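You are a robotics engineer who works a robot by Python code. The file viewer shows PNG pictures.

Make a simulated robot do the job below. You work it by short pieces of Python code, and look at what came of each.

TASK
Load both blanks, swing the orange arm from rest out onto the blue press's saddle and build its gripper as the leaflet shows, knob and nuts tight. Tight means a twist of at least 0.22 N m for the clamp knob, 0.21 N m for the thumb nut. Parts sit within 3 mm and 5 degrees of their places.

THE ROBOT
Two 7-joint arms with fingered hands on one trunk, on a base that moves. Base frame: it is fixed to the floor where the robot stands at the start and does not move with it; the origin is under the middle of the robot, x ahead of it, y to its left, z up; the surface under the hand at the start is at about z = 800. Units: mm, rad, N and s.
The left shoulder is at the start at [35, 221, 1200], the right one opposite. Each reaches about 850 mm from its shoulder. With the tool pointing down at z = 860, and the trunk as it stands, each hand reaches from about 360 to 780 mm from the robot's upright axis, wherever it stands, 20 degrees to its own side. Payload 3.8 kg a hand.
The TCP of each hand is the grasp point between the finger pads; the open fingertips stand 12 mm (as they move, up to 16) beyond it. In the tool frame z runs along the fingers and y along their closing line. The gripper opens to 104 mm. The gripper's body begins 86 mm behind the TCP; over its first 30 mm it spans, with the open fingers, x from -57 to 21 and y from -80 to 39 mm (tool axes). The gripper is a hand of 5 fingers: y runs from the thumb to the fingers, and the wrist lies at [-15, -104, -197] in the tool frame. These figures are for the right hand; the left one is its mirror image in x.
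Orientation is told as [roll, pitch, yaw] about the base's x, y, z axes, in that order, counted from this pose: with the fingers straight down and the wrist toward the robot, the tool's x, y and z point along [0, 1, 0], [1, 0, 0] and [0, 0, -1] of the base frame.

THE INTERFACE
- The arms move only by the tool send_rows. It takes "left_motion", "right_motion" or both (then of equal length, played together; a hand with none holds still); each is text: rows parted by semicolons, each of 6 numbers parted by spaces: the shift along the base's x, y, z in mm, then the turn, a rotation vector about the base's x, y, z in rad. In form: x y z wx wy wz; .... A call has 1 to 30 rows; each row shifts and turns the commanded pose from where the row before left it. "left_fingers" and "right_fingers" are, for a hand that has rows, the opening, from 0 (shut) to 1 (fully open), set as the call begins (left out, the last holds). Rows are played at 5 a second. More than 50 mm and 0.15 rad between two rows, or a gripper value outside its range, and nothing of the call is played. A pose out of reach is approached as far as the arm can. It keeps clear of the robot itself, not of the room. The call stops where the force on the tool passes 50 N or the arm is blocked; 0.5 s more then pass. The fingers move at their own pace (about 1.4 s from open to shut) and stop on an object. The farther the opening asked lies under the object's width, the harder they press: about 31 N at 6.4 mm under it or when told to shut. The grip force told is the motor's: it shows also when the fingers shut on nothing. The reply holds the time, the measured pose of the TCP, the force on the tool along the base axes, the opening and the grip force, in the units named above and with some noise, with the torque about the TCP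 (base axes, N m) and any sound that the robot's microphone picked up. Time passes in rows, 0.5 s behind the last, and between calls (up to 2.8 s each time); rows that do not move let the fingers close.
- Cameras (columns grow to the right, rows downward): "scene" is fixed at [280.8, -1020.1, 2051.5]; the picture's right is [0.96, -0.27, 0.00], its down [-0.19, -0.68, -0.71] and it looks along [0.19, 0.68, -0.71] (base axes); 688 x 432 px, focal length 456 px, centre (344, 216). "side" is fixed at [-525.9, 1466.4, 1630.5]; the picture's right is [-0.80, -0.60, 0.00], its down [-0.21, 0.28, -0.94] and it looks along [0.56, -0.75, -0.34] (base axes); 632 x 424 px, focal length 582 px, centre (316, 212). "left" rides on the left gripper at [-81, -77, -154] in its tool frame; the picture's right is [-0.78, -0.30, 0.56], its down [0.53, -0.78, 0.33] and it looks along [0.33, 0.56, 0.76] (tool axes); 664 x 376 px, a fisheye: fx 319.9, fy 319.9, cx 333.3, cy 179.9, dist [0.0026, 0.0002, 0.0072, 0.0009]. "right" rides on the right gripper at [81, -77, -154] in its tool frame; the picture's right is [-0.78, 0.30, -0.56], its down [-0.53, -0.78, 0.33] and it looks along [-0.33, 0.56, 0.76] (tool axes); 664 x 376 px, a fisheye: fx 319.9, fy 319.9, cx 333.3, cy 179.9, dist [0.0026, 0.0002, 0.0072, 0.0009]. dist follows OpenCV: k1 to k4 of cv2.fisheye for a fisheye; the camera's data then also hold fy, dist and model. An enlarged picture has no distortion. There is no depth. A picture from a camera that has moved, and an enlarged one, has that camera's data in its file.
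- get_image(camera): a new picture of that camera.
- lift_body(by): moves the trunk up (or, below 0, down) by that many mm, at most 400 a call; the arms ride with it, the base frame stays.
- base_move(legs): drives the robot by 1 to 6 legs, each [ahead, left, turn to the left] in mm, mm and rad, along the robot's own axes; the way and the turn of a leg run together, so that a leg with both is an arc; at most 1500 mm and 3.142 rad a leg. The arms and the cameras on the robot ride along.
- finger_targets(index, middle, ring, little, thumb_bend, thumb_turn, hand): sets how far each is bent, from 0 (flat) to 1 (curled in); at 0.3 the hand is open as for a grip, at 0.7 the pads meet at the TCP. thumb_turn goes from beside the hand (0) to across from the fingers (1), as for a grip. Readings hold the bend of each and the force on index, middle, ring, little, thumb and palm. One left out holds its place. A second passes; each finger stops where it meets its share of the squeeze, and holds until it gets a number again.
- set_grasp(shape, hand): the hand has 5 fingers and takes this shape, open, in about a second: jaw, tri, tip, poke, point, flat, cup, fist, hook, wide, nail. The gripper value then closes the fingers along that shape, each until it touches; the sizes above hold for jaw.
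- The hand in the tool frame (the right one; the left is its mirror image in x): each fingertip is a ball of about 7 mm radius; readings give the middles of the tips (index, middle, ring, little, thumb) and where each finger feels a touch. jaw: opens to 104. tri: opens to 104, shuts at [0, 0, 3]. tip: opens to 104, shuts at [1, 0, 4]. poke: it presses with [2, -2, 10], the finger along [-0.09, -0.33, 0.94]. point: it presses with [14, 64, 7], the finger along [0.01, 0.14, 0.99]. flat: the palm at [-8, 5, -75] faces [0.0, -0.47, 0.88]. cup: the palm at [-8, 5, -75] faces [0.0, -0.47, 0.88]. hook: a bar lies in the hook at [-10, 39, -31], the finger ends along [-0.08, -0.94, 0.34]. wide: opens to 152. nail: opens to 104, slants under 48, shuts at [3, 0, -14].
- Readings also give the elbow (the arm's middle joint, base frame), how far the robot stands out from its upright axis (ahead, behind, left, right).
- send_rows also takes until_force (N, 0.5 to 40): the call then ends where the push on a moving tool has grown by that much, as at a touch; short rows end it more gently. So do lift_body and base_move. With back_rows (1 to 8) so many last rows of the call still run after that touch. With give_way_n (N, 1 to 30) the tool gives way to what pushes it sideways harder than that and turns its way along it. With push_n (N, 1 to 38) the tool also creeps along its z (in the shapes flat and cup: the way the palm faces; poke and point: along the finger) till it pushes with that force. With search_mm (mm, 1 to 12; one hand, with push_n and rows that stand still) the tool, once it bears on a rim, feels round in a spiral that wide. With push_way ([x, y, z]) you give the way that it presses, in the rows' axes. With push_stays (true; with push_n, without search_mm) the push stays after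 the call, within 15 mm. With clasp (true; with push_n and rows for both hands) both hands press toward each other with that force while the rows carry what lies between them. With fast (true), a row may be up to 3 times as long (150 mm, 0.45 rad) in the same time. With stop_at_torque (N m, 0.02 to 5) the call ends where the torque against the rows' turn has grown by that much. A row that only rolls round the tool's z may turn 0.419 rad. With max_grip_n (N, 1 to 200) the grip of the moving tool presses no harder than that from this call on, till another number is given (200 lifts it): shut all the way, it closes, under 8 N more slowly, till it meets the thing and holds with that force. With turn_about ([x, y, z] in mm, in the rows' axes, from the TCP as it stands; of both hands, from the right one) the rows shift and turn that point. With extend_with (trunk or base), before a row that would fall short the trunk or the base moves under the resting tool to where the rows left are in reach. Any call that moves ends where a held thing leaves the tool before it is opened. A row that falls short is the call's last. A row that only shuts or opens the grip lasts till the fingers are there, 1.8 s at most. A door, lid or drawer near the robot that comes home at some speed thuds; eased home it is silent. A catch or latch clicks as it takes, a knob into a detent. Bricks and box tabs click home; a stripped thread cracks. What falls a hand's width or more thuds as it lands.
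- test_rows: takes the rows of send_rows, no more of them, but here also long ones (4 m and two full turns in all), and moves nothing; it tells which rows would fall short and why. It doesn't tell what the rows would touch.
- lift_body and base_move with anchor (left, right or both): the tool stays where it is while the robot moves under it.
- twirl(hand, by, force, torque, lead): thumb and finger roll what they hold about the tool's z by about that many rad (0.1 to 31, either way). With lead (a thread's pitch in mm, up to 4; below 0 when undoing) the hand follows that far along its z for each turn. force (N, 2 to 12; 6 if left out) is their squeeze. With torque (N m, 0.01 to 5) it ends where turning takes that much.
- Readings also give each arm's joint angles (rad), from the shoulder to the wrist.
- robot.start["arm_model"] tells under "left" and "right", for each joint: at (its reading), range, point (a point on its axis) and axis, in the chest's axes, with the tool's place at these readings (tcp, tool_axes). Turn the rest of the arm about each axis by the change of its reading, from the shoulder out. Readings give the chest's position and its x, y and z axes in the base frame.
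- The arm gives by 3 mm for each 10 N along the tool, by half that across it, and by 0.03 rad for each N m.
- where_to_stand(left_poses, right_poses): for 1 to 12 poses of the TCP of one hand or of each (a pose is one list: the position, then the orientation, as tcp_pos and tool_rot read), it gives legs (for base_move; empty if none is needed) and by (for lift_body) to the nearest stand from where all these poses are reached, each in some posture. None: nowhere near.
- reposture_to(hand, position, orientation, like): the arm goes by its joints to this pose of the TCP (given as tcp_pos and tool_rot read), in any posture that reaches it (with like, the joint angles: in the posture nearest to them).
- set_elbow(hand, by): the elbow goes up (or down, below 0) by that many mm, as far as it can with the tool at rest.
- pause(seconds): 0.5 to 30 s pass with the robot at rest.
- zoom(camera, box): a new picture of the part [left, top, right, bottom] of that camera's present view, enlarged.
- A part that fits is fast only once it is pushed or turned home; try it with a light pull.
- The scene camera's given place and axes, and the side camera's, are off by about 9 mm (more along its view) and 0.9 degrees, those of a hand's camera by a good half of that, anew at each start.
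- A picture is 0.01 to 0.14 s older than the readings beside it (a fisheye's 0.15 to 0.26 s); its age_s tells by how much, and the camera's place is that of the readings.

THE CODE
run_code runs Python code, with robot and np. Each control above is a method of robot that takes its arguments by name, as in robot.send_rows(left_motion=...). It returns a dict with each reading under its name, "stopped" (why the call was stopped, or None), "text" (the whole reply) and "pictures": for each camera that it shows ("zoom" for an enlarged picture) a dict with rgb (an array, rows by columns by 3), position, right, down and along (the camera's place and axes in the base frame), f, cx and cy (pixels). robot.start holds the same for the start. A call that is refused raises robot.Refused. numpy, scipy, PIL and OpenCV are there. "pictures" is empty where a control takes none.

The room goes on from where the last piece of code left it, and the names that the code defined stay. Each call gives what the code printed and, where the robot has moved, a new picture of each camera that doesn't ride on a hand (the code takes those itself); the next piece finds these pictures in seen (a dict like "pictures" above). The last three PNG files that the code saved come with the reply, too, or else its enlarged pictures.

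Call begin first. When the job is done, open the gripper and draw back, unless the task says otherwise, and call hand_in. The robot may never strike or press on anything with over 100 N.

Request:
begin()

```text
The code runs in /workdir/runs/start0.
time: 0.0
left_tcp_pos: [556.4, 206.7, 1220.5]
left_tool_rot: [0.001, -0.001, 0.001]
left_force: [-0.1, 0.1, -0.2]
left_moment: [-0.04, 0.02, 0.01]
left_width: 103.8
left_grasp_force: 0.0
left_shape: jaw
left_bend: [0.3, 0.3, 0.3, 0.3, 0.3, 0.97]
left_finger forces: [0.1, 0.0, 0.1, 0.1, 0.0, 0.0]
left_fingertips: [[-5.7, 58.1, 3.1], [10.6, 59.4, 3.4], [27.5, 61.2, 0.3], [42.5, 57.0, -19.6], [0.3, -58.9, 2.4]]
left_joint angles: [1.473, 0.6, -0.623, 1.623, 0.89, -1.913, 0.572]
left_elbow: [287.2, 369.9, 1179.3]
right_tcp_pos: [424.4, -260.8, 1187.1]
right_tool_rot: [0.0, 0.001, 0.0]
right_force: [0.1, -0.7, -0.2]
right_moment: [-0.03, 0.01, 0.01]
right_width: 103.7
right_grasp_force: 0.1
right_shape: jaw
right_bend: [0.3, 0.3, 0.3, 0.3, 0.3, 0.97]
right_finger forces: [0.0, 0.0, 0.1, 0.0, 0.0, 0.1]
right_fingertips: [[6.3, 57.5, 2.8], [-11.6, 59.0, 4.1], [-27.7, 58.6, 0.3], [-43.1, 56.0, -18.8], [-0.1, -59.0, 2.1]]
right_joint angles: [0.103, 2.046, 0.44, 2.175, 1.763, -1.162, 0.812]
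right_elbow: [59.0, -476.3, 1345.1]
trunk travel left (down, up): [-275.0, 181.0]
robot x, y, heading: [1.7, -3.6, 0.001]
stands out: [633.0, 316.0, 451.0, 554.0]
chest position: [-4.0, -0.4, 1202.6]
chest axes: [[0.9961, 0.0, -0.088], [0.0, 1.0, 0.0], [0.088, 0.0, 0.9961]]
at 0 s; pictures: scene, side
```

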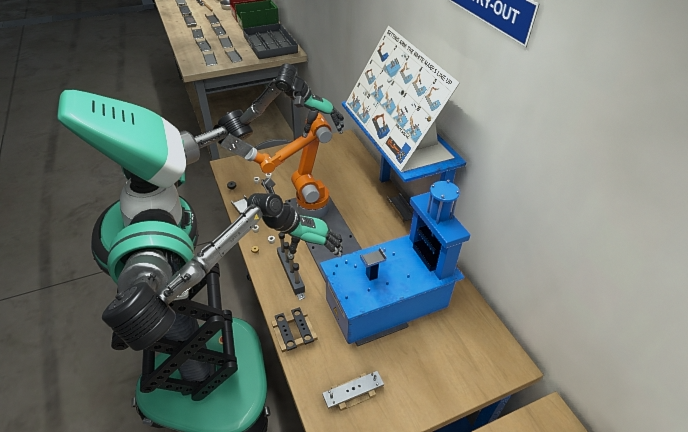

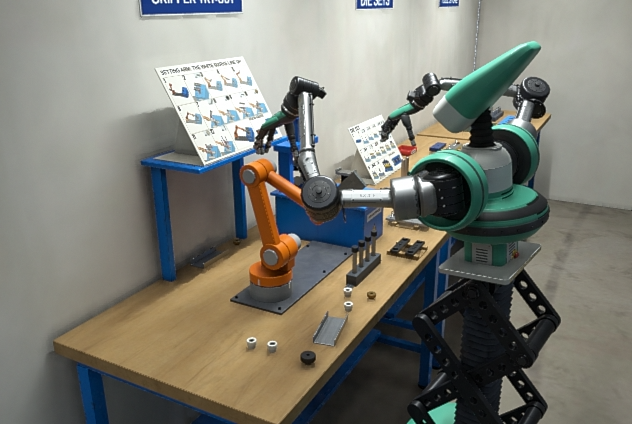

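```python
from PIL import Image
import cv2
def save(p,name):
    Image.fromarray(np.asarray(p['rgb']).astype(np.uint8)).save(name)
z=robot.zoom(camera='scene',box=[335,20,475,175])
print(z['text'])
print({k:v for k,v in z['pictures']['zoom'].items() if k!='rgb'}, z['pictures']['zoom']['rgb'].shape)
save(z['pictures']['zoom'],'a.png')
l=robot.get_image(camera='left'); r=robot.get_image(camera='right')
save(l['pictures']['left'],'l.png'); save(r['pictures']['right'],'r.png')
print(robot.start.keys())
print(robot.start['arm_model'])
```

```text
2.79 times; it has an f, cx and cy of its own
{'position': array([  280.8, -1020.1,  2051.5]), 'right': array([ 0.9627, -0.2707,  0.    ]), 'down': array([-0.1912, -0.6801, -0.7078]), 'along': array([ 0.1916,  0.6813, -0.7064]), 'f': 1270.4, 'cx': 174.0, 'cy': 546.3, 'age_s': 0.111} (432, 688, 3)
dict_keys(['stopped', 'text', 'time', 'left_tcp_pos', 'left_tool_rot', 'left_force', 'left_moment', 'left_width', 'left_grasp_force', 'left_shape', 'left_bend', 'left_finger forces', 'left_fingertips', 'left_joint angles', 'left_elbow', 'right_tcp_pos', 'right_tool_rot', 'right_force', 'right_moment', 'right_width', 'right_grasp_force', 'right_shape', 'right_bend', 'right_finger forces', 'right_fingertips', 'right_joint angles', 'right_elbow', 'trunk travel left (down, up)', 'robot x, y, heading', 'stands out', 'chest position', 'chest axes', 'pictures', 'arm_model'])
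{'left': {'at': [1.47323, 0.60039, -0.62273, 1.62228, 0.88994, -1.91253, 0.57177], 'range': [[-1.15192, 2.96706], [-0.40143, 2.56563], [-2.56563, 2.56563], [0.03491, 2.51327], [-2.86234, 2.86234], [-2.00713, 2.00713], [-3.00197, 3.00197]], 'point': [[39.7, 152.1, 0.2], [39.7, 221.1, 0.2], [111.7, 270.6, -6.8], [291.6, 371.9, -0.2], [354.7, 334.3, 80.4], [435.9, 220.6, 254.3], [472.7, 220.6, 213.4]], 'axis': [[0.0, -1.0, 0.0], [0.0971, 0.0, 0.9953], [-0.8213, -0.5649, 0.0802], [0.4, -0.6702, -0.6251], [-0.364, 0.5098, -0.7795], [-0.4018, -0.841, -0.3623], [-0.6697, 0.0, 0.7426]], 'slides': [False, False, False, False, False, False, False], 'tcp': [557.2, 205.6, 67.0], 'tool_axes': [[-0.0001, 1.0, -0.0001], [0.9961, 0.0001, 0.0879], [0.0879, -0.0001, -0.9961]]}, 'right': {'at': [0.10297, 2.04622, 0.44035, 2.17416, 1.76296, -1.16256, 0.81088], 'range': [[-1.15192, 2.96706], [-0.40143, 2.56563], [-2.56563, 2.56563], [0.03491, 2.51327], [-2.86234, 2.86234], [-2.00713, 2.00713], [-3.00197, 3.00197]], 'point': [[39.7, -152.0, 0.2], [39.7, -221.1, 0.2], [35.6, -299.0, 40.1], [51.4, -474.9, 147.1], [141.9, -423.5, 179.6], [305.9, -275.2, 208.4], [342.8, -275.2, 167.5]], 'axis': [[0.0, -1.0, 0.0], [-0.9947, 0.0, -0.1031], [-0.0472, -0.8891, 0.4553], [-0.5069, 0.4141, 0.756], [0.7355, 0.6651, 0.1288], [0.538, -0.689, 0.4856], [0.6699, -0.0001, -0.7425]], 'slides': [False, False, False, False, False, False, False], 'tcp': [427.4, -260.2, 21.1], 'tool_axes': [[0.0002, 1.0, 0.0], [0.9961, -0.0003, 0.0881], [0.0881, 0.0, -0.9961]]}}
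at 0 s; pictures: a.png, l.png, r.png
```

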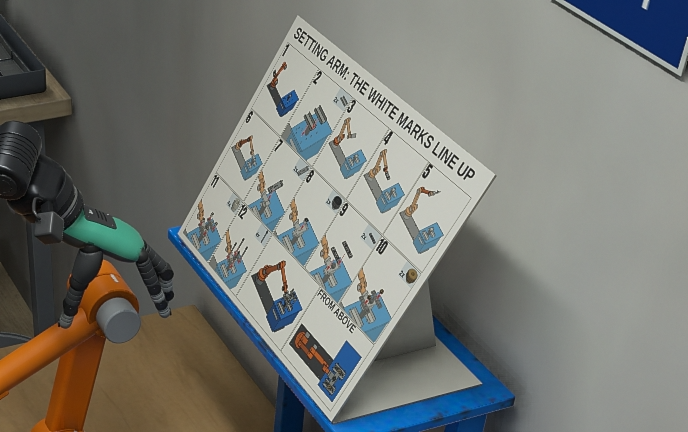

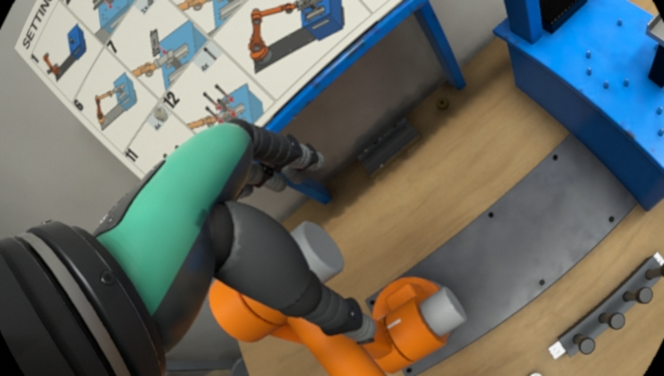

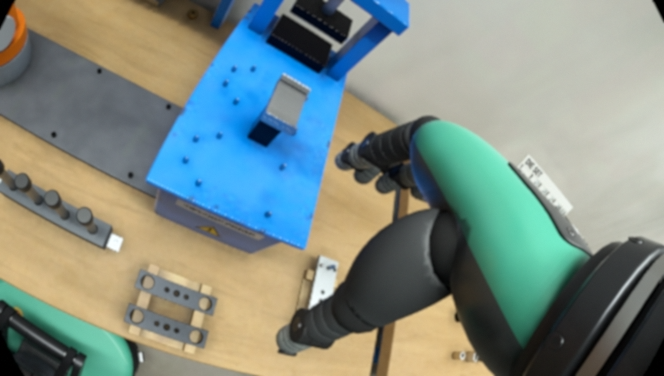

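```python
z=robot.zoom(camera='side',box=[150,50,280,170]); save(z['pictures']['zoom'],'a.png')
z=robot.zoom(camera='side',box=[220,140,440,380]); save(z['pictures']['zoom'],'b.png')
z=robot.zoom(camera='scene',box=[205,130,400,360]); save(z['pictures']['zoom'],'c.png')
```

```text
at 0 s; pictures: a.png, b.png, c.png
```

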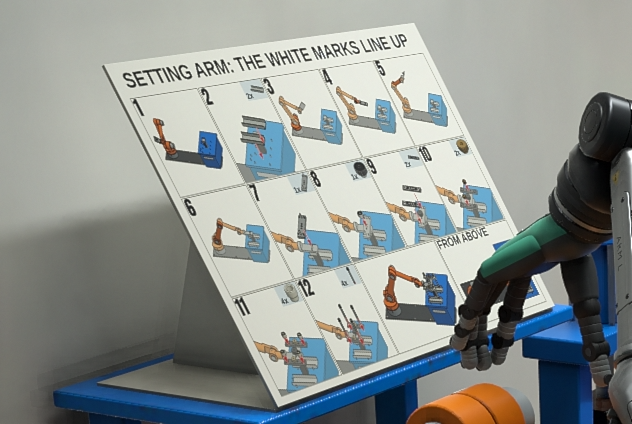

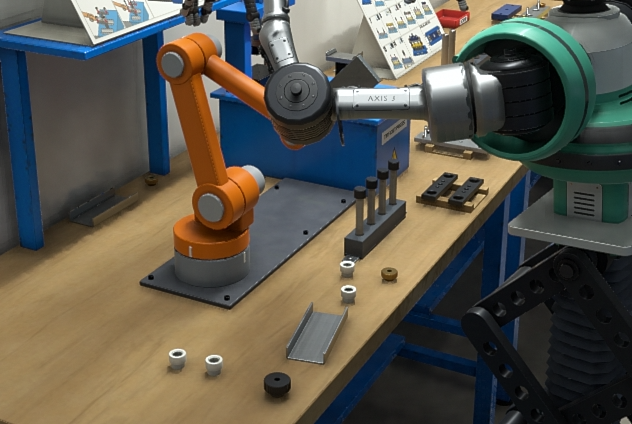

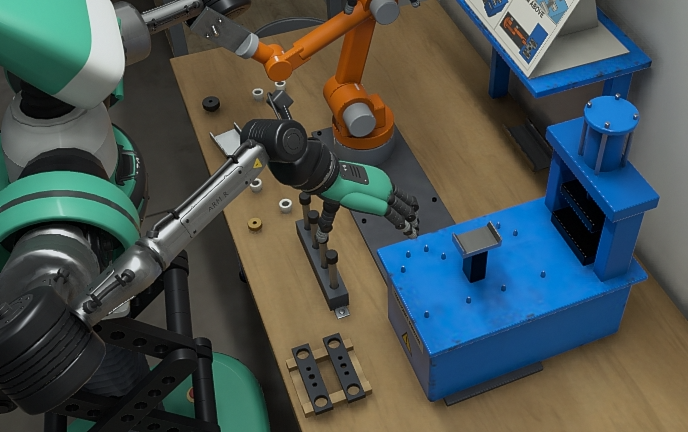

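```python
from scipy.spatial.transform import Rotation as Rot
np.set_printoptions(precision=3,suppress=True,linewidth=160)
R0=np.array([[0,1,0],[1,0,0],[0,0,-1.]]).T
def rpy2R(r): return Rot.from_euler('xyz',r).as_matrix()@R0
def R2rpy(R): return Rot.from_matrix(R@R0.T).as_euler('xyz')
def A(x): return np.array(x,float)
def unit(v): v=A(v); return v/np.linalg.norm(v)
def camR(p): return np.array([p['right'],p['down'],p['along']],float)
def ray(p,u,v):
    if p.get('dist') is not None and p.get('model','').startswith('fish'):
        K=np.array([[p['f'],0,p['cx']],[0,p.get('fy',p['f']),p['cy']],[0,0,1.]])
        x=(u-p['cx'])/p['f']; y=(v-p['cy'])/p.get('fy',p['f']); td=np.hypot(x,y); t=td; k=p['dist']
        for _ in range(20):
            t=td/(1+k[0]*t**2+k[1]*t**4+k[2]*t**6+k[3]*t**8)
        d=np.array([np.sin(t)*x/max(td,1e-9),np.sin(t)*y/max(td,1e-9),np.cos(t)])
    else:
        d=unit([(u-p['cx'])/p['f'],(v-p['cy'])/p['f'],1])
    return A(p['position']),unit(camR(p).T@d)
def proj(p,X):
    c=camR(p)@(A(X)-A(p['position']))
    if p.get('dist') is not None and p.get('model','').startswith('fish'):
        r=np.hypot(c[0],c[1]); t=np.arctan2(r,c[2]); k=p['dist']; td=t*(1+k[0]*t**2+k[1]*t**4+k[2]*t**6+k[3]*t**8)
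        return np.array([p['cx']+p['f']*td*c[0]/r,p['cy']+p.get('fy',p['f'])*td*c[1]/r])
    return np.array([p['cx']+p['f']*c[0]/c[2],p['cy']+p['f']*c[1]/c[2]])
def onz(p,u,v,z):
    o,d=ray(p,u,v); return o+d*(z-o[2])/d[2]
def tri(*obs):
    M=np.zeros((3,3)); b=np.zeros(3); rs=[]
    for p,u,v in obs:
        o,d=ray(p,u,v); P=np.eye(3)-np.outer(d,d); M+=P; b+=P@o; rs.append((o,P))
    X=np.linalg.solve(M,b)
    return X,[round(float(np.linalg.norm(P@(X-o))),1) for o,P in rs]
SC=robot.start['pictures']['scene']; SD=robot.start['pictures']['side']
print({k:v for k,v in l['pictures']['left'].items() if k!='rgb'})
zs=robot.zoom(camera='scene',box=[335,20,475,175])['pictures']['zoom']
zd=robot.zoom(camera='side',box=[150,50,280,170])['pictures']['zoom']
print('TL',tri((zs,298,15),(zd,103,65)))
print('TR',tri((zs,495,175),(zd,413,23)))
print('BL',tri((zs,177,232),(zd,278,408)))
print('BR',tri((zs,333,421),(zd,548,300)))
zs=robot.zoom(camera='scene',box=[205,130,400,360])['pictures']['zoom']
zd=robot.zoom(camera='side',box=[220,140,440,380])['pictures']['zoom']
print('knob',tri((zs,211,102),(zd,277,381)))
print('nut',tri((zs,255,223),(zd,390,272)))
print('bush',tri((zs,286,203),(zd,348,265)),tri((zs,257,183),(zd,349,289)),tri((zs,258,91),(zd,214,359)),tri((zs,280,85),(zd,177,353)))
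```

```text
{'position': array([ 480.1,  125. , 1375.2]), 'right': array([-0.298, -0.776, -0.556]), 'down': array([-0.776,  0.536, -0.333]), 'along': array([ 0.556,  0.333, -0.762]), 'f': 319.9, 'cx': 333.3, 'cy': 179.9, 'fy': 319.9, 'dist': array([0.003, 0.   , 0.007, 0.001]), 'model': 'fisheye', 'age_s': 0.201}
TL (array([ 831.543,  391.908, 1440.197]), [5.5, 5.5])
TR (array([ 885.817,  -20.984, 1440.743]), [4.0, 4.0])
BL (array([ 677.885,  372.795, 1182.508]), [2.9, 2.9])
BR (array([ 737.511,  -40.905, 1185.591]), [6.6, 6.6])
knob (array([220.241, 492.871, 801.794]), [1.0, 1.0])
nut (array([265.582, 116.431, 796.298]), [1.2, 1.2])
bush (array([331.403, 146.801, 801.869]), [0.9, 0.9]) (array([283.734, 216.011, 802.359]), [0.7, 0.7]) (array([326.478, 503.155, 801.542]), [1.5, 1.5]) (array([380.584, 519.134, 797.168]), [4.8, 4.8])
at 0 s; pictures: 009_zoom.png, 010_zoom.png, 011_zoom.png
```

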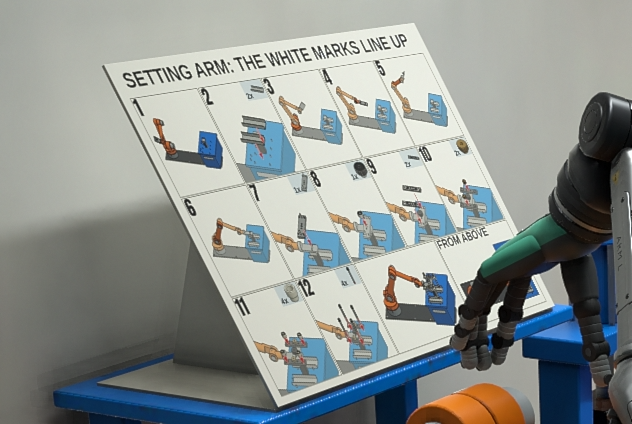

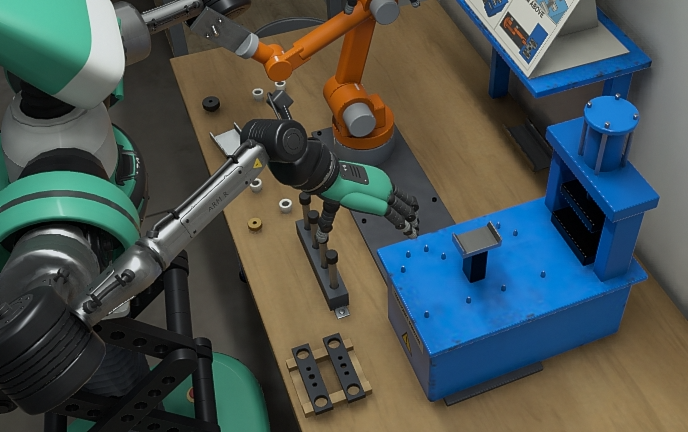

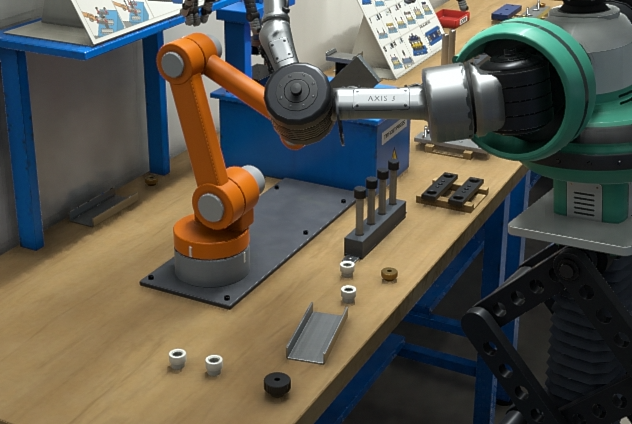

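```python
S=dict(robot.start)
def upd(r):
    global S
    for k,v in r.items():
        if k not in('pictures',): S[k]=v
    return r
def pos(h): return A(S[h+'_tcp_pos'])
def ori(h): return rpy2R(S[h+'_tool_rot'])
def fmt(rows): return '; '.join(' '.join('%.4f'%x for x in r) for r in rows)
def st(h,r=None):
    print(h,'t=%.1f'%S['time'],'pos',pos(h),'rpy',A(S[h+'_tool_rot']),'F',A(S[h+'_force']),'M',A(S[h+'_moment']),'w',S[h+'_width'],'g',S[h+'_grasp_force'],'stop:',S.get('stopped'))
def mkrows(p0,Ra,p1,Rb,step=40,astep=0.12,n=None):
    d=A(p1)-A(p0); w=Rot.from_matrix(Rb@Ra.T).as_rotvec()
    if n is None: n=max(1,int(np.ceil(max(np.linalg.norm(d)/step,np.linalg.norm(w)/astep))))
    return [np.r_[d/n,w/n]]*n
def extra(r):
    ls=[x for x in r['text'].split('\n') if not any(x.startswith(k) for k in ('time:','left_','right_','trunk travel','robot x','stands out','chest '))]
    return ' | '.join(ls)
def send(h,rows,fingers=None,quiet=False,**kw):
    r=None
    for i in range(0,len(rows),30):
        a={h+'_motion':fmt(rows[i:i+30])}
        if fingers is not None: a[h+'_fingers']=fingers
        r=upd(robot.send_rows(**a,**kw))
        e=extra(r)
        if e and not quiet: print('  >>',e)
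        if r['stopped']: break
    if not quiet: st(h)
    return r
def goto(h,p=None,R=None,step=40,astep=0.12,**kw):
    p=pos(h) if p is None else A(p); R=ori(h) if R is None else R
    return send(h,mkrows(pos(h),ori(h),p,R,step,astep),**kw)
def rel(h,d,w=(0,0,0),step=40,astep=0.12,**kw):
    d=A(d);w=A(w); n=max(1,int(np.ceil(max(np.linalg.norm(d)/step,np.linalg.norm(w)/astep))))
    return send(h,[np.r_[d/n,w/n]]*n,**kw)
def test(h,p,R):
    rows=mkrows(pos(h),ori(h),p,R,n=10)
    return robot.test_rows(**{h+'_motion':fmt(rows)})['text']
CAMP={'left':A([-81,-77,-154]),'right':A([81,-77,-154])}
CAMR={'left':A([[-0.78,-0.30,0.56],[0.53,-0.78,0.33],[0.33,0.56,0.76]]),'right':A([[-0.78,0.30,-0.56],[-0.53,-0.78,0.33],[-0.33,0.56,0.76]])}
def vcam(h,p,R):
    c=(R@CAMR[h].T).T
    return dict(position=A(p)+R@CAMP[h],right=c[0],down=c[1],along=c[2],f=319.9,fy=319.9,cx=333.3,cy=179.9,dist=[0.0026,0.0002,0.0072,0.0009],model='fisheye')
def img(c,name=None):
    p=robot.get_image(camera=c)['pictures'][c]
    if name: save(p,name)
    return p
def zm(c,box,name=None):
    p=robot.zoom(camera=c,box=[float(b) for b in box])['pictures']['zoom']
    if name: save(p,name)
    return p
LF=[A([831,392,1440]),A([886,-21,1440]),A([737,-41,1185]),A([678,373,1183])]
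for rpy in ([0,-0.6,0],[0,-0.5,0.3],[0,-0.4,0.2],[0.3,-0.5,0]):
  for P in ([560,260,1340],):
    c=vcam('left',P,rpy2R(rpy)); print(rpy,c['position'],[proj(c,x).round() for x in LF]); print(test('left',P,rpy2R(rpy)))
```

```text
[0, -0.6, 0] [ 409.494  179.    1423.624] [array([231., 117.]), array([457., -53.]), array([607., 103.]), array([349., 302.])]
every row is in reach
left fingertips at the last pose, as now bent (base frame): [[610.0, 253.0, 1370.0], [612.0, 270.0, 1370.0], [610.0, 287.0, 1374.0], [597.0, 302.0, 1388.0], [513.0, 259.0, 1305.0]]
[0, -0.5, 0.3] [ 448.847  140.83  1438.232] [array([263.,  61.]), array([ 522., -114.]), array([671., 100.]), array([367., 258.])]
every row is in reach
left fingertips at the last pose, as now bent (base frame): [[612.0, 268.0, 1365.0], [609.0, 285.0, 1365.0], [603.0, 301.0, 1369.0], [587.0, 312.0, 1384.0], [512.0, 244.0, 1310.0]]
[0, -0.4, 0.2] [ 447.809  154.61  1451.858] [array([231.,  63.]), array([ 487., -119.]), array([635.,  81.]), array([351., 253.])]
every row is in reach
left fingertips at the last pose, as now bent (base frame): [[615.0, 263.0, 1360.0], [613.0, 280.0, 1359.0], [609.0, 297.0, 1363.0], [596.0, 310.0, 1380.0], [508.0, 248.0, 1315.0]]
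[0.3, -0.5, 0] [ 433.368  137.108 1411.189] [array([244., 109.]), array([ 425., -126.]), array([632.,  15.]), array([393., 268.])]
every row is in reach
left fingertips at the last pose, as now bent (base frame): [[614.0, 254.0, 1364.0], [613.0, 270.0, 1368.0], [609.0, 285.0, 1376.0], [596.0, 294.0, 1395.0], [510.0, 259.0, 1310.0]]
at 0 s; pictures: scene, side
```

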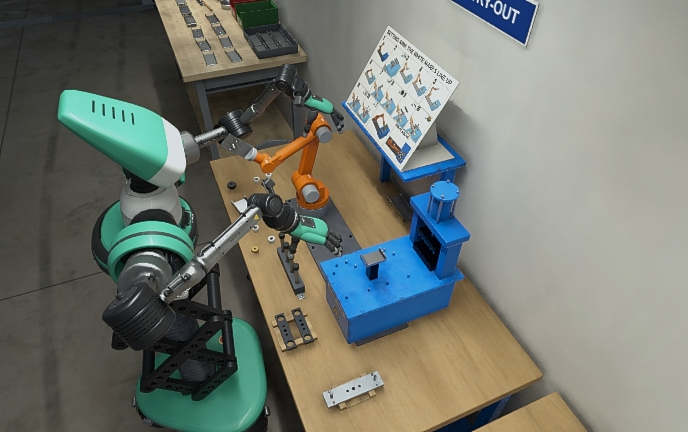

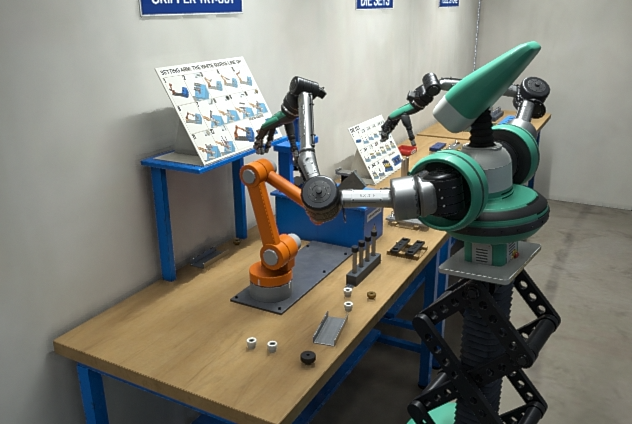

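```python
goto('left',[556,230,1330])
goto('left',[600,260,1420],rpy2R([0,-0.65,0]))
p=img('left','l.png')
print(p['position'],[proj(p,x).round() for x in LF])
```

```text
>> left joints allow a turn about the tool's z of: [1.396, -1.571]
left t=1.9 pos [ 554.9  228.2 1331.3] rpy [ 0.001 -0.001  0.001] F [ 0.4 -0.4  0. ] M [-0.02 -0.01  0.  ] w 103.8 g 0.0 stop: None
  >> left joints allow a turn about the tool's z of: [1.571, -1.92]
left t=4.1 pos [ 602.5  260.2 1419.1] rpy [-0.002 -0.65   0.004] F [-0.9 -0.1 -0.1] M [-0.02 -0.03 -0.03] w 103.8 g 0.0 stop: None
[ 447.9  178.9 1493.7] [array([266., 175.]), array([506.,  -4.]), array([646., 171.]), array([385., 366.])]
at 4 s; pictures: scene, side, l.png
```

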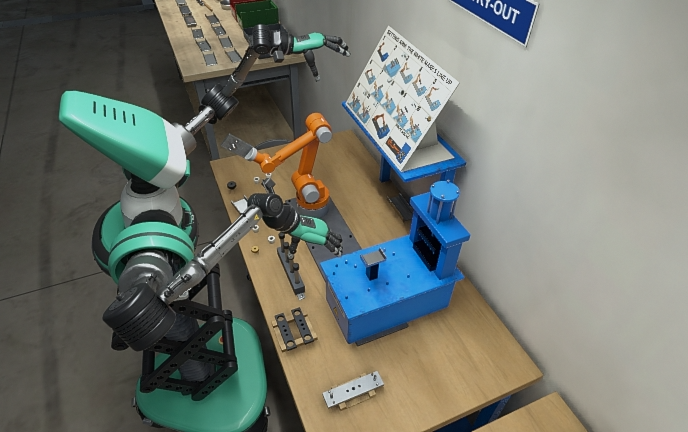

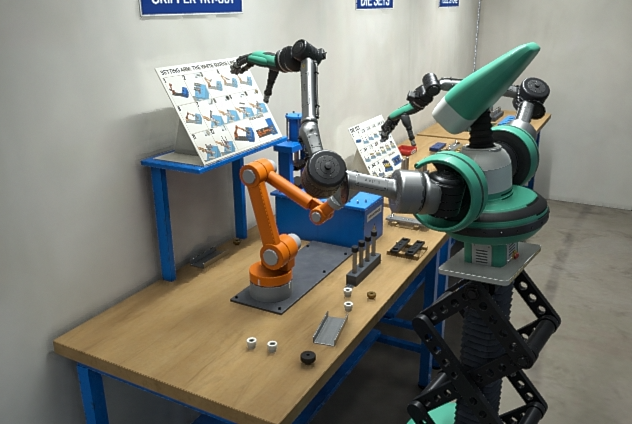

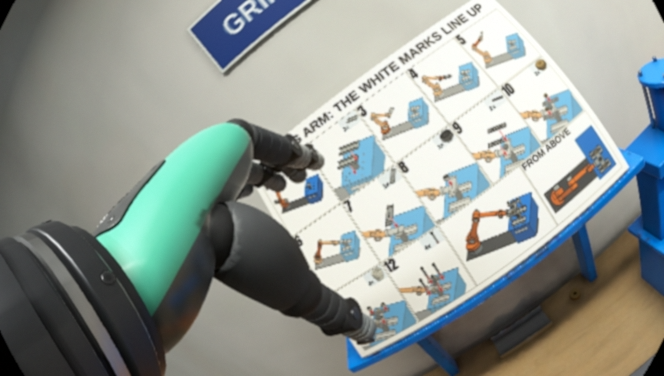

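```python
def projN(p,X):
    c=(X-A(p['position']))@camR(p).T
    if p.get('model','').startswith('fish') and p.get('dist') is not None:
        r=np.hypot(c[...,0],c[...,1]); t=np.arctan2(r,c[...,2]); k=p['dist']; td=t*(1+k[0]*t**2+k[1]*t**4+k[2]*t**6+k[3]*t**8)
        return p['cx']+p['f']*td*c[...,0]/r,p['cy']+p.get('fy',p['f'])*td*c[...,1]/r
    return p['cx']+p['f']*c[...,0]/c[...,2],p['cy']+p['f']*c[...,1]/c[...,2]
def warp(p,O,U,V,W,H):
    a,b=np.meshgrid(np.arange(W)/W,np.arange(H)/H)
    X=A(O)+a[...,None]*A(U)+b[...,None]*A(V)
    u,v=projN(p,X)
    return cv2.remap(np.asarray(p['rgb']).astype(np.uint8),u.astype(np.float32),v.astype(np.float32),cv2.INTER_CUBIC)
def panel(cam,a0,a1,b0,b1,scale=7):
    U=LF[1]-LF[0]; V=LF[3]-LF[0]
    O=LF[0]+a0*U+b0*V; U=U*(a1-a0); V=V*(b1-b0)
    p=img(cam)
    pts=A([proj(p,O+i*U+j*V) for i in(0,1) for j in(0,1)])
    lo=np.maximum(pts.min(0),0); hi=np.minimum(pts.max(0),[663,375])
    z=zm(cam,[lo[0],lo[1],hi[0],hi[1]])
    return warp(z,O,U,V,int(np.linalg.norm(U)*scale),int(np.linalg.norm(V)*scale))
def row(cam,lst,name,scale=7):
    ims=[panel(cam,*x,scale=scale) for x in lst]
    H=max(i.shape[0] for i in ims)
    ims=[np.pad(i,((0,H-i.shape[0]),(0,4),(0,0))) for i in ims]
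    Image.fromarray(np.hstack(ims)).save(name)
row('left',[(0.19,0.42,0.09,0.42),(0.39,0.62,0.09,0.42)],'a.png')
row('left',[(0.58,0.81,0.09,0.42),(0.77,1.0,0.09,0.42)],'b.png')
row('left',[(0.39,0.72,0.66,1.0),(0.68,1.0,0.66,1.0)],'c.png',6)
```

```text
at 4 s; pictures: a.png, b.png, c.png
```

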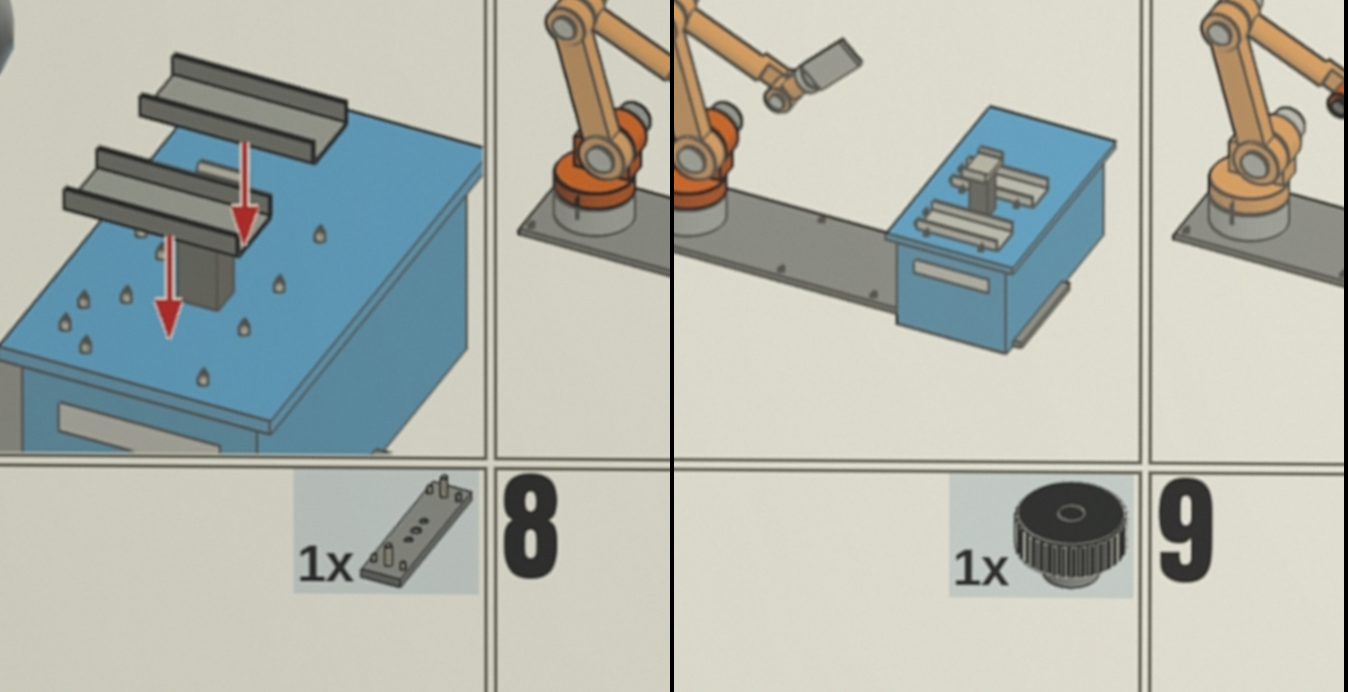

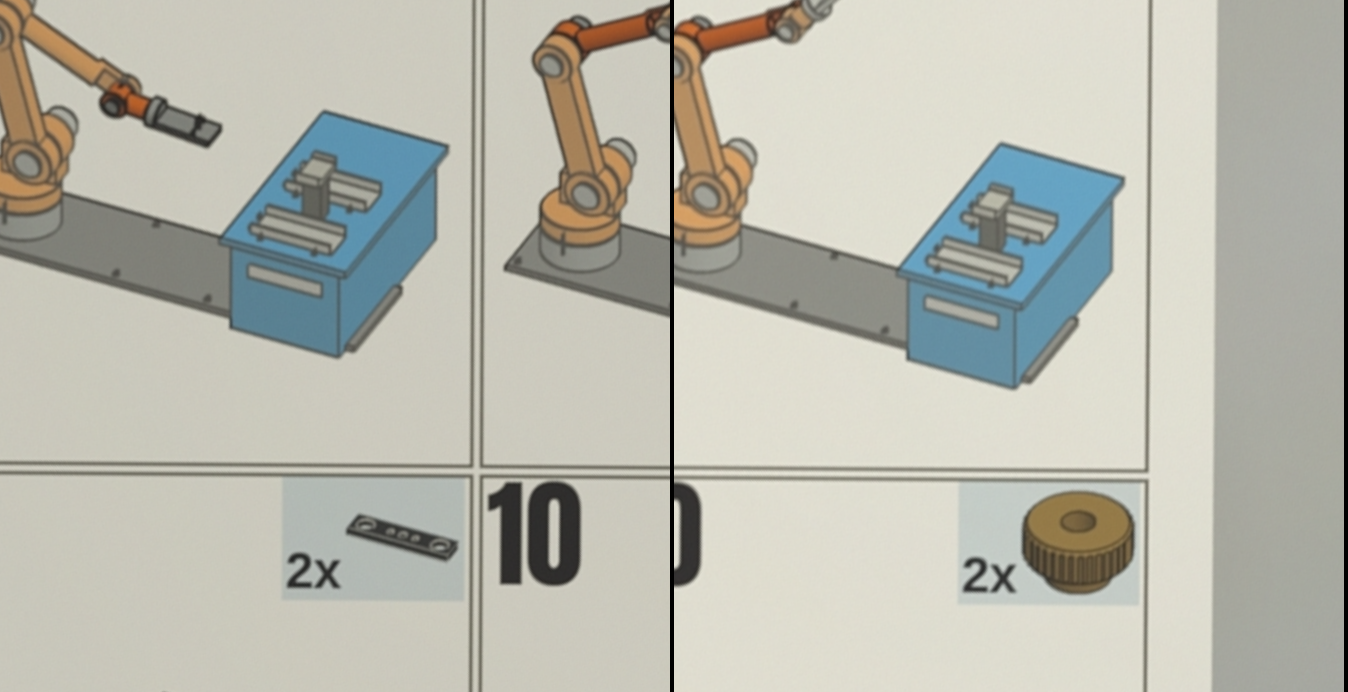

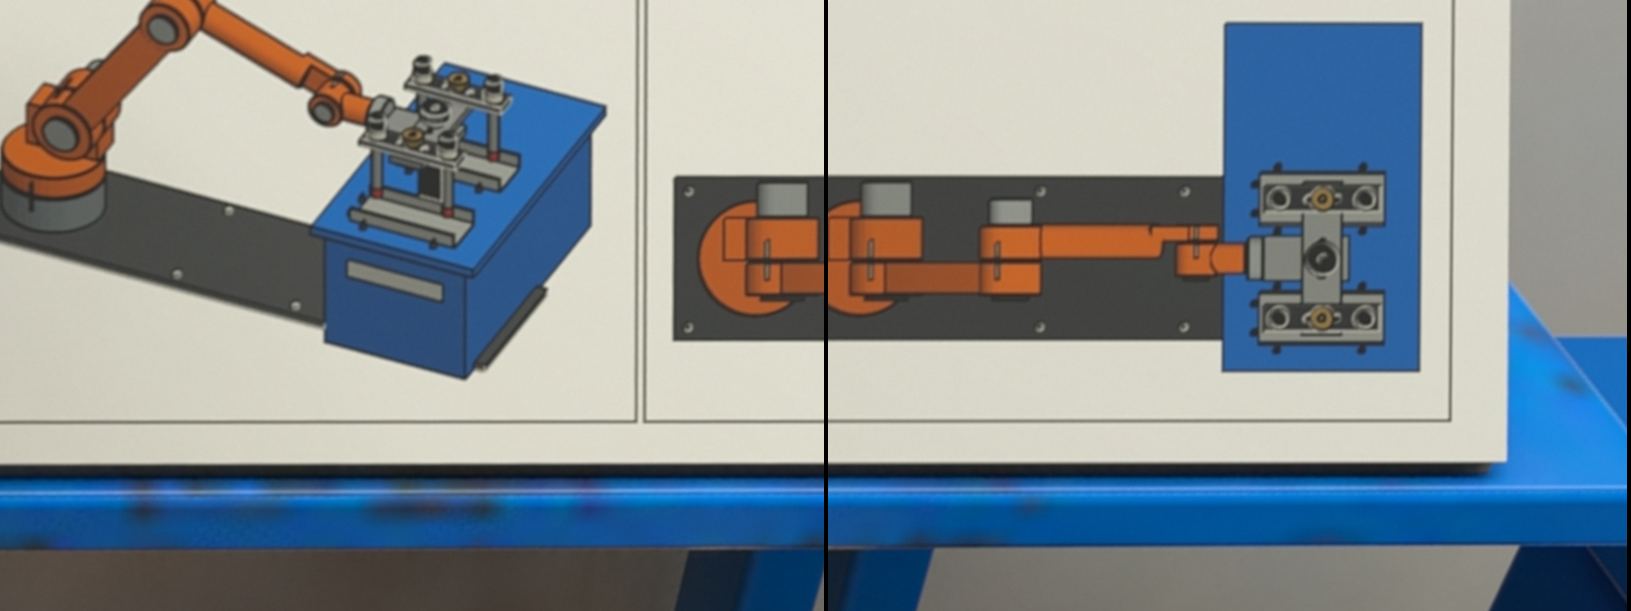

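```python
CA=[-0.027,0.166,0.358,0.551,0.743,0.935]; CB=[0.02,0.312,0.603,0.894]
def cell(n):
    i=(n-1)%5; j=(n-1)//5
    return (CA[i]-0.005,CA[i+1]+0.005,CB[j]-0.005,CB[j+1]+0.005)
row('left',[cell(7),cell(8)],'a.png',8)
row('left',[cell(9),cell(10)],'b.png',8)
row('left',[cell(11),cell(12)],'c.png',8)
```

```text
at 4 s; pictures: a.png, b.png, c.png
```

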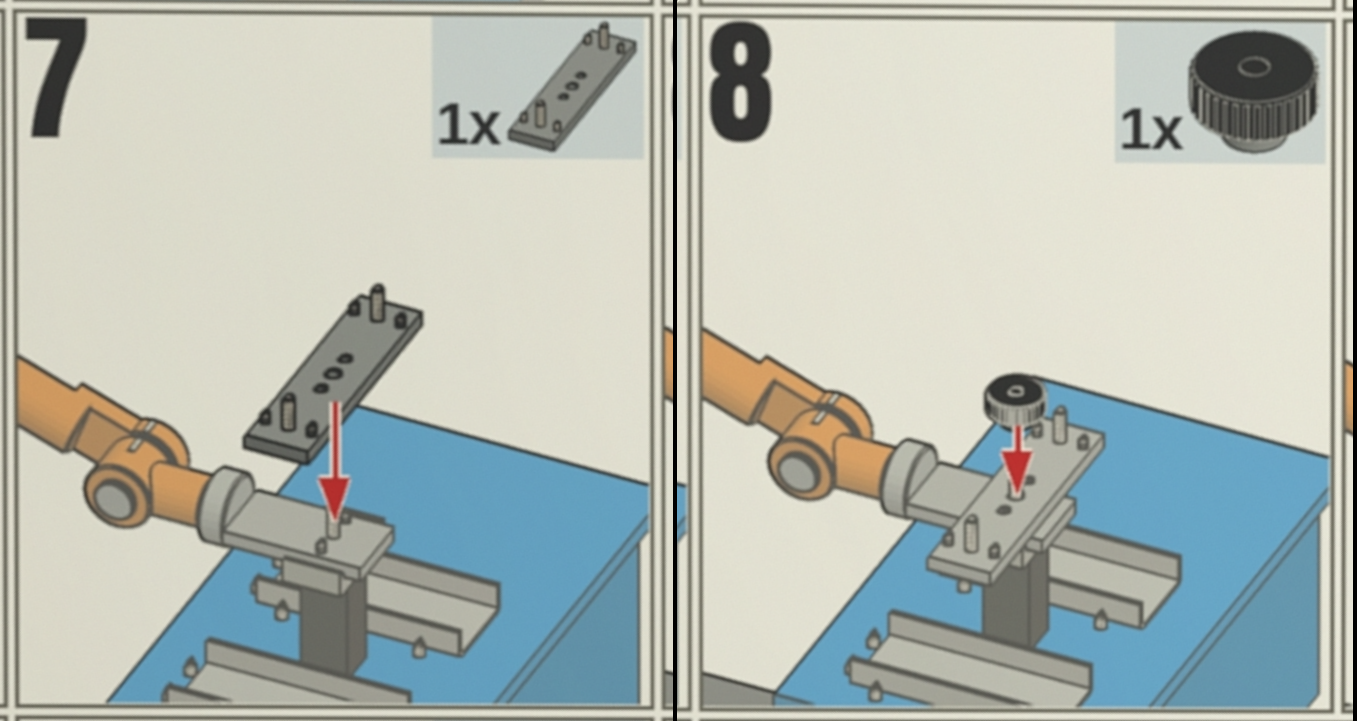

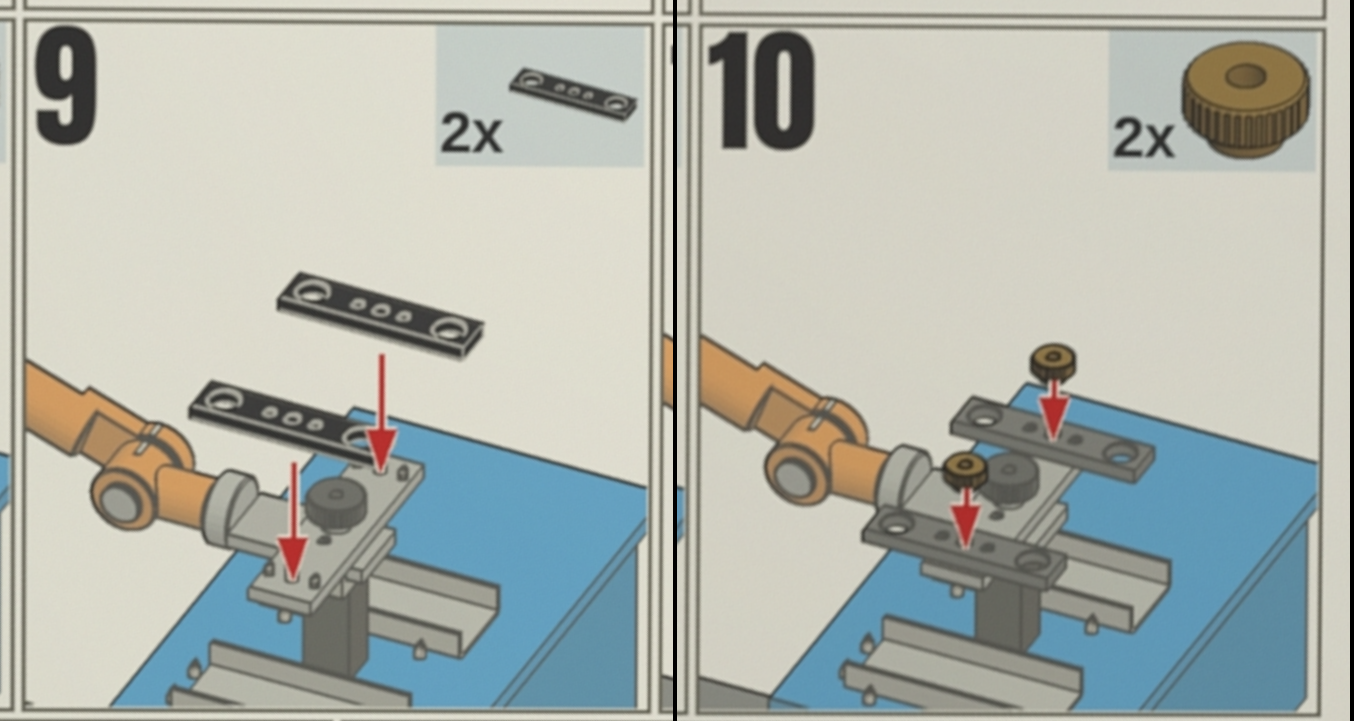

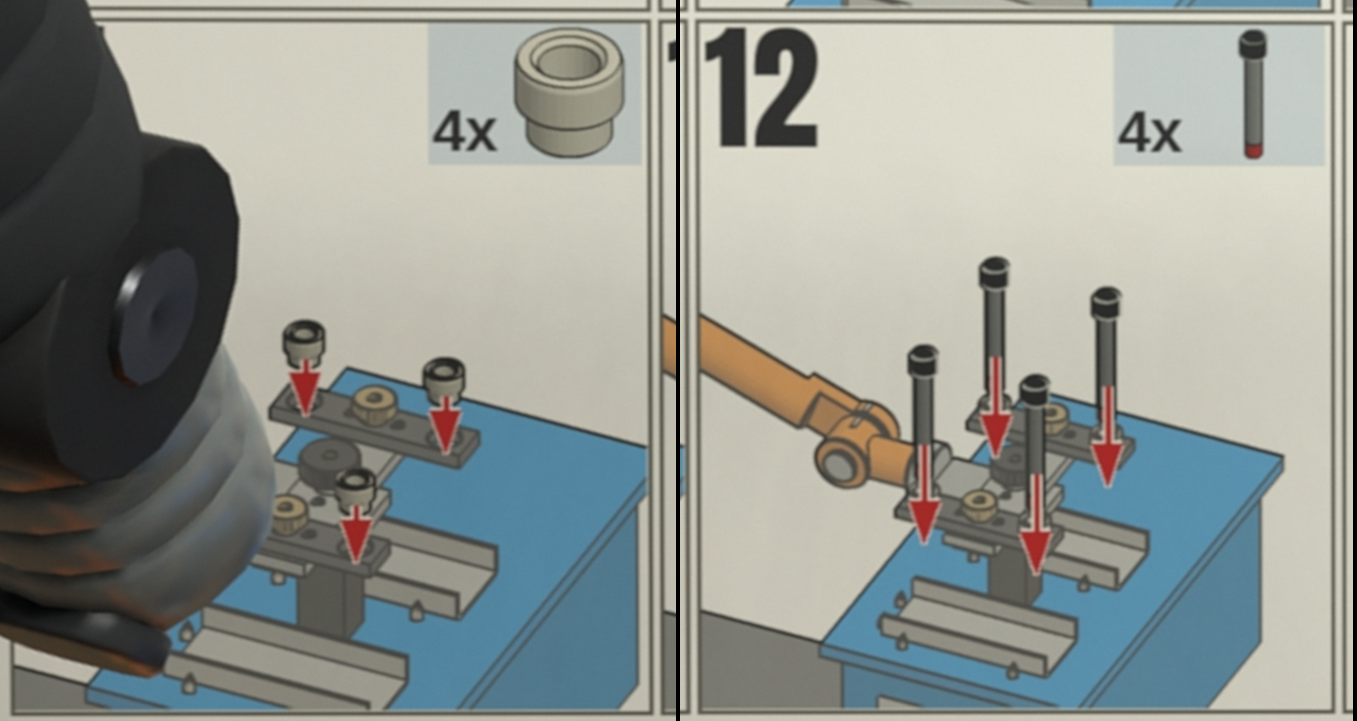

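```python
row('left',[cell(3),cell(4)],'b.png',8)
row('left',[cell(5),cell(6)],'c.png',8)
goto('left',[600,330,1420],rpy2R([0,-0.65,0.15]))
row('left',[cell(1),cell(2)],'a.png',8)
```

```text
>> left joints allow a turn about the tool's z of: [1.571, -1.92]
left t=5.7 pos [ 600.1  330.2 1419.6] rpy [ 0.    -0.646  0.147] F [-0.3 -0.7 -0.4] M [-0.02 -0.03 -0.01] w 103.8 g 0.2 stop: None
at 6 s; pictures: scene, side, b.png, c.png, a.png
```

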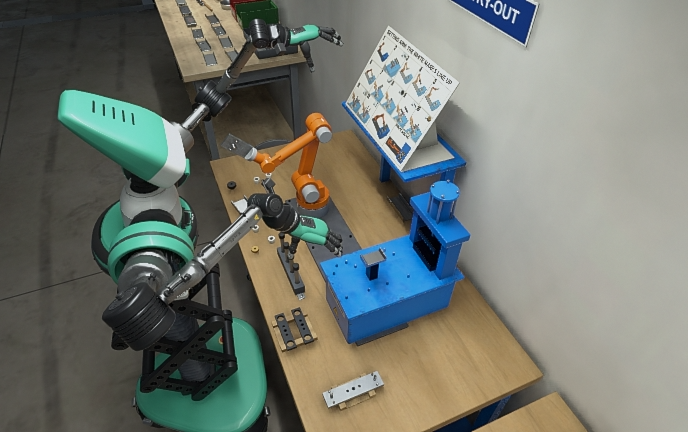

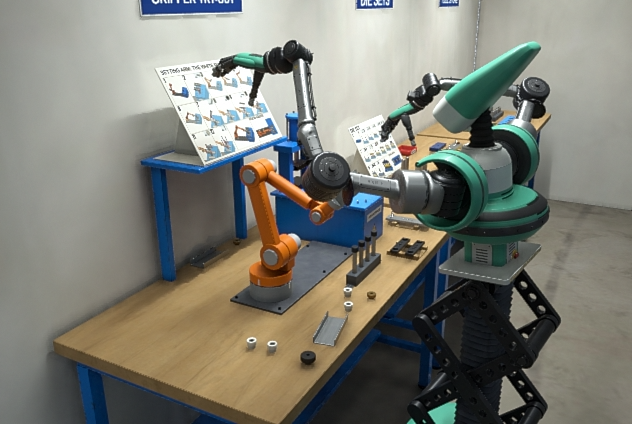

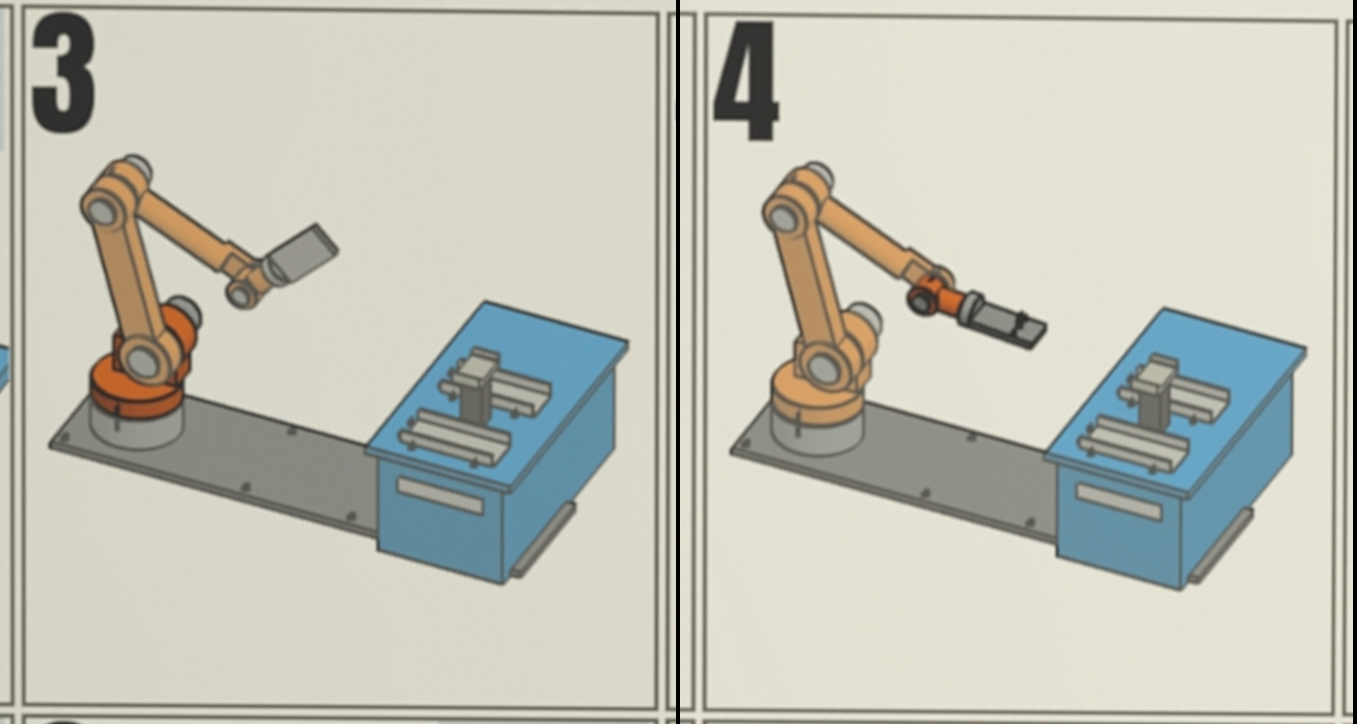

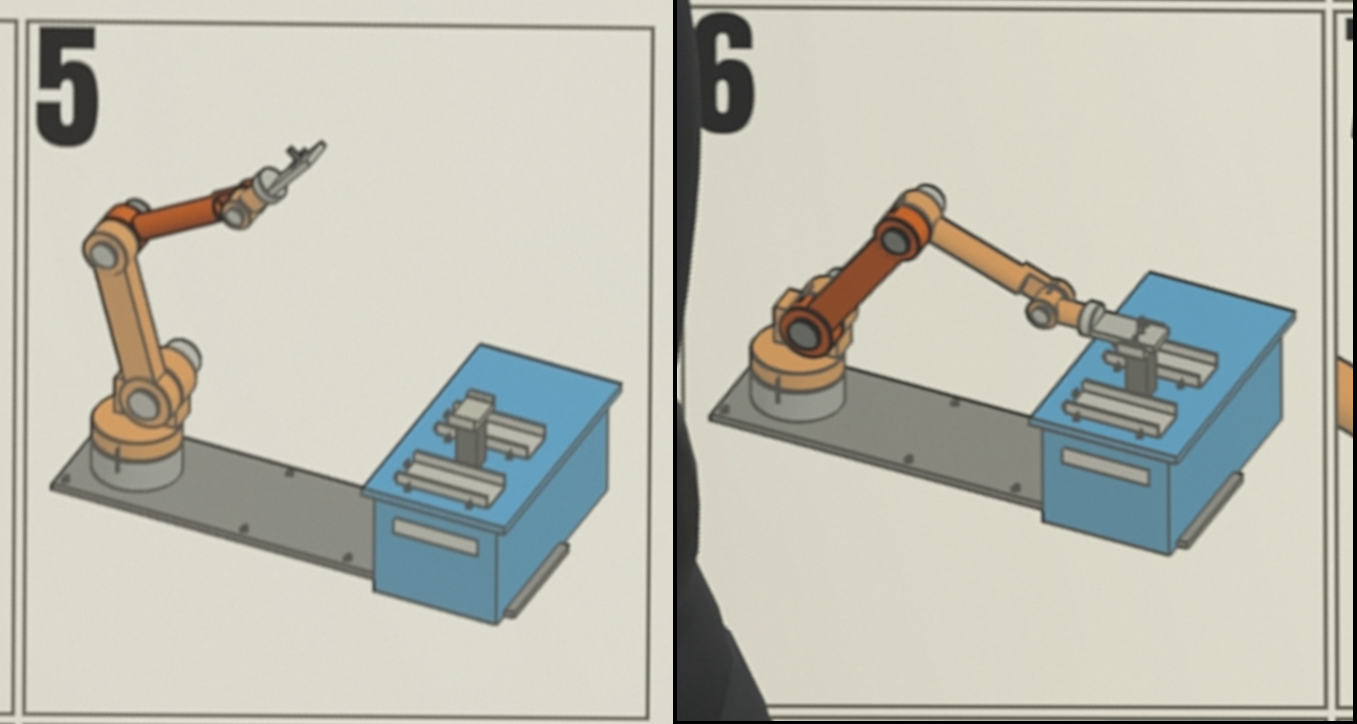

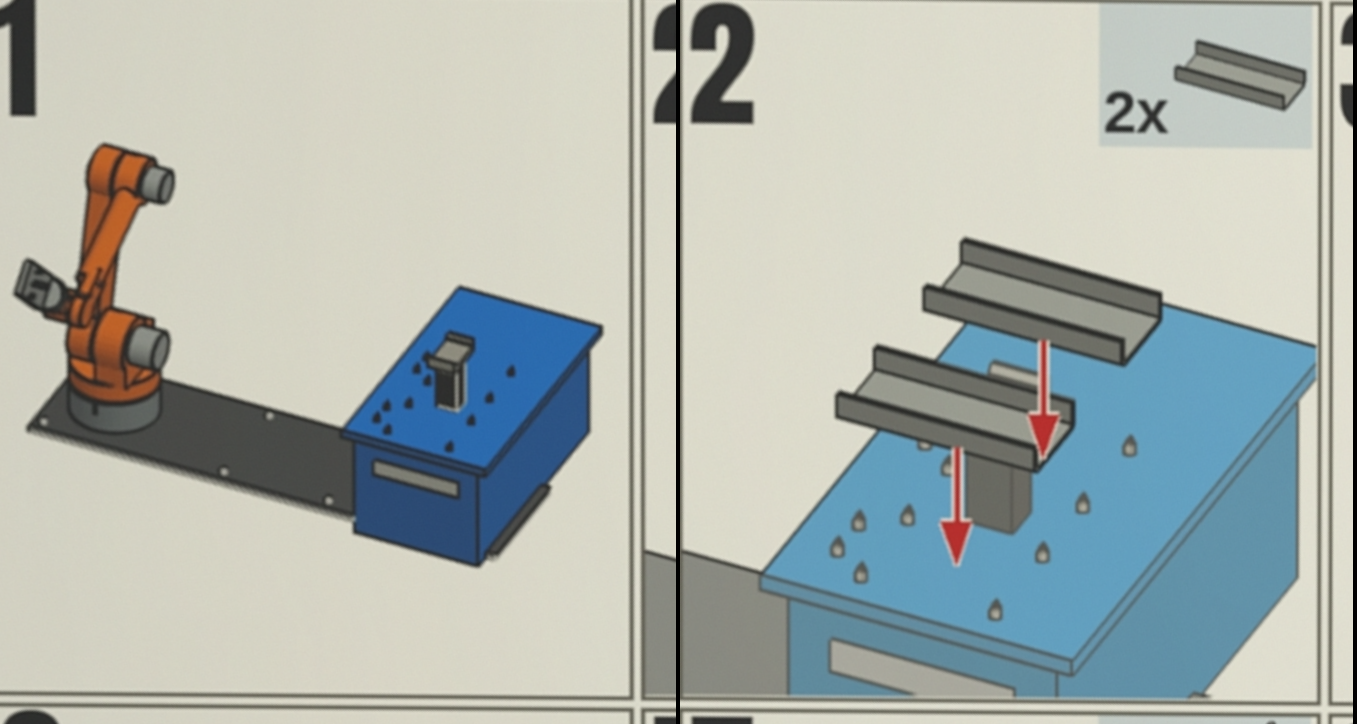

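```python
z1=zm('side',[140,140,280,300],'a.png')
z2=zm('scene',[205,100,345,240],'b.png')
z3=zm('scene',[260,230,420,420],'c.png')
```

```text
at 6 s; pictures: a.png, b.png, c.png
```

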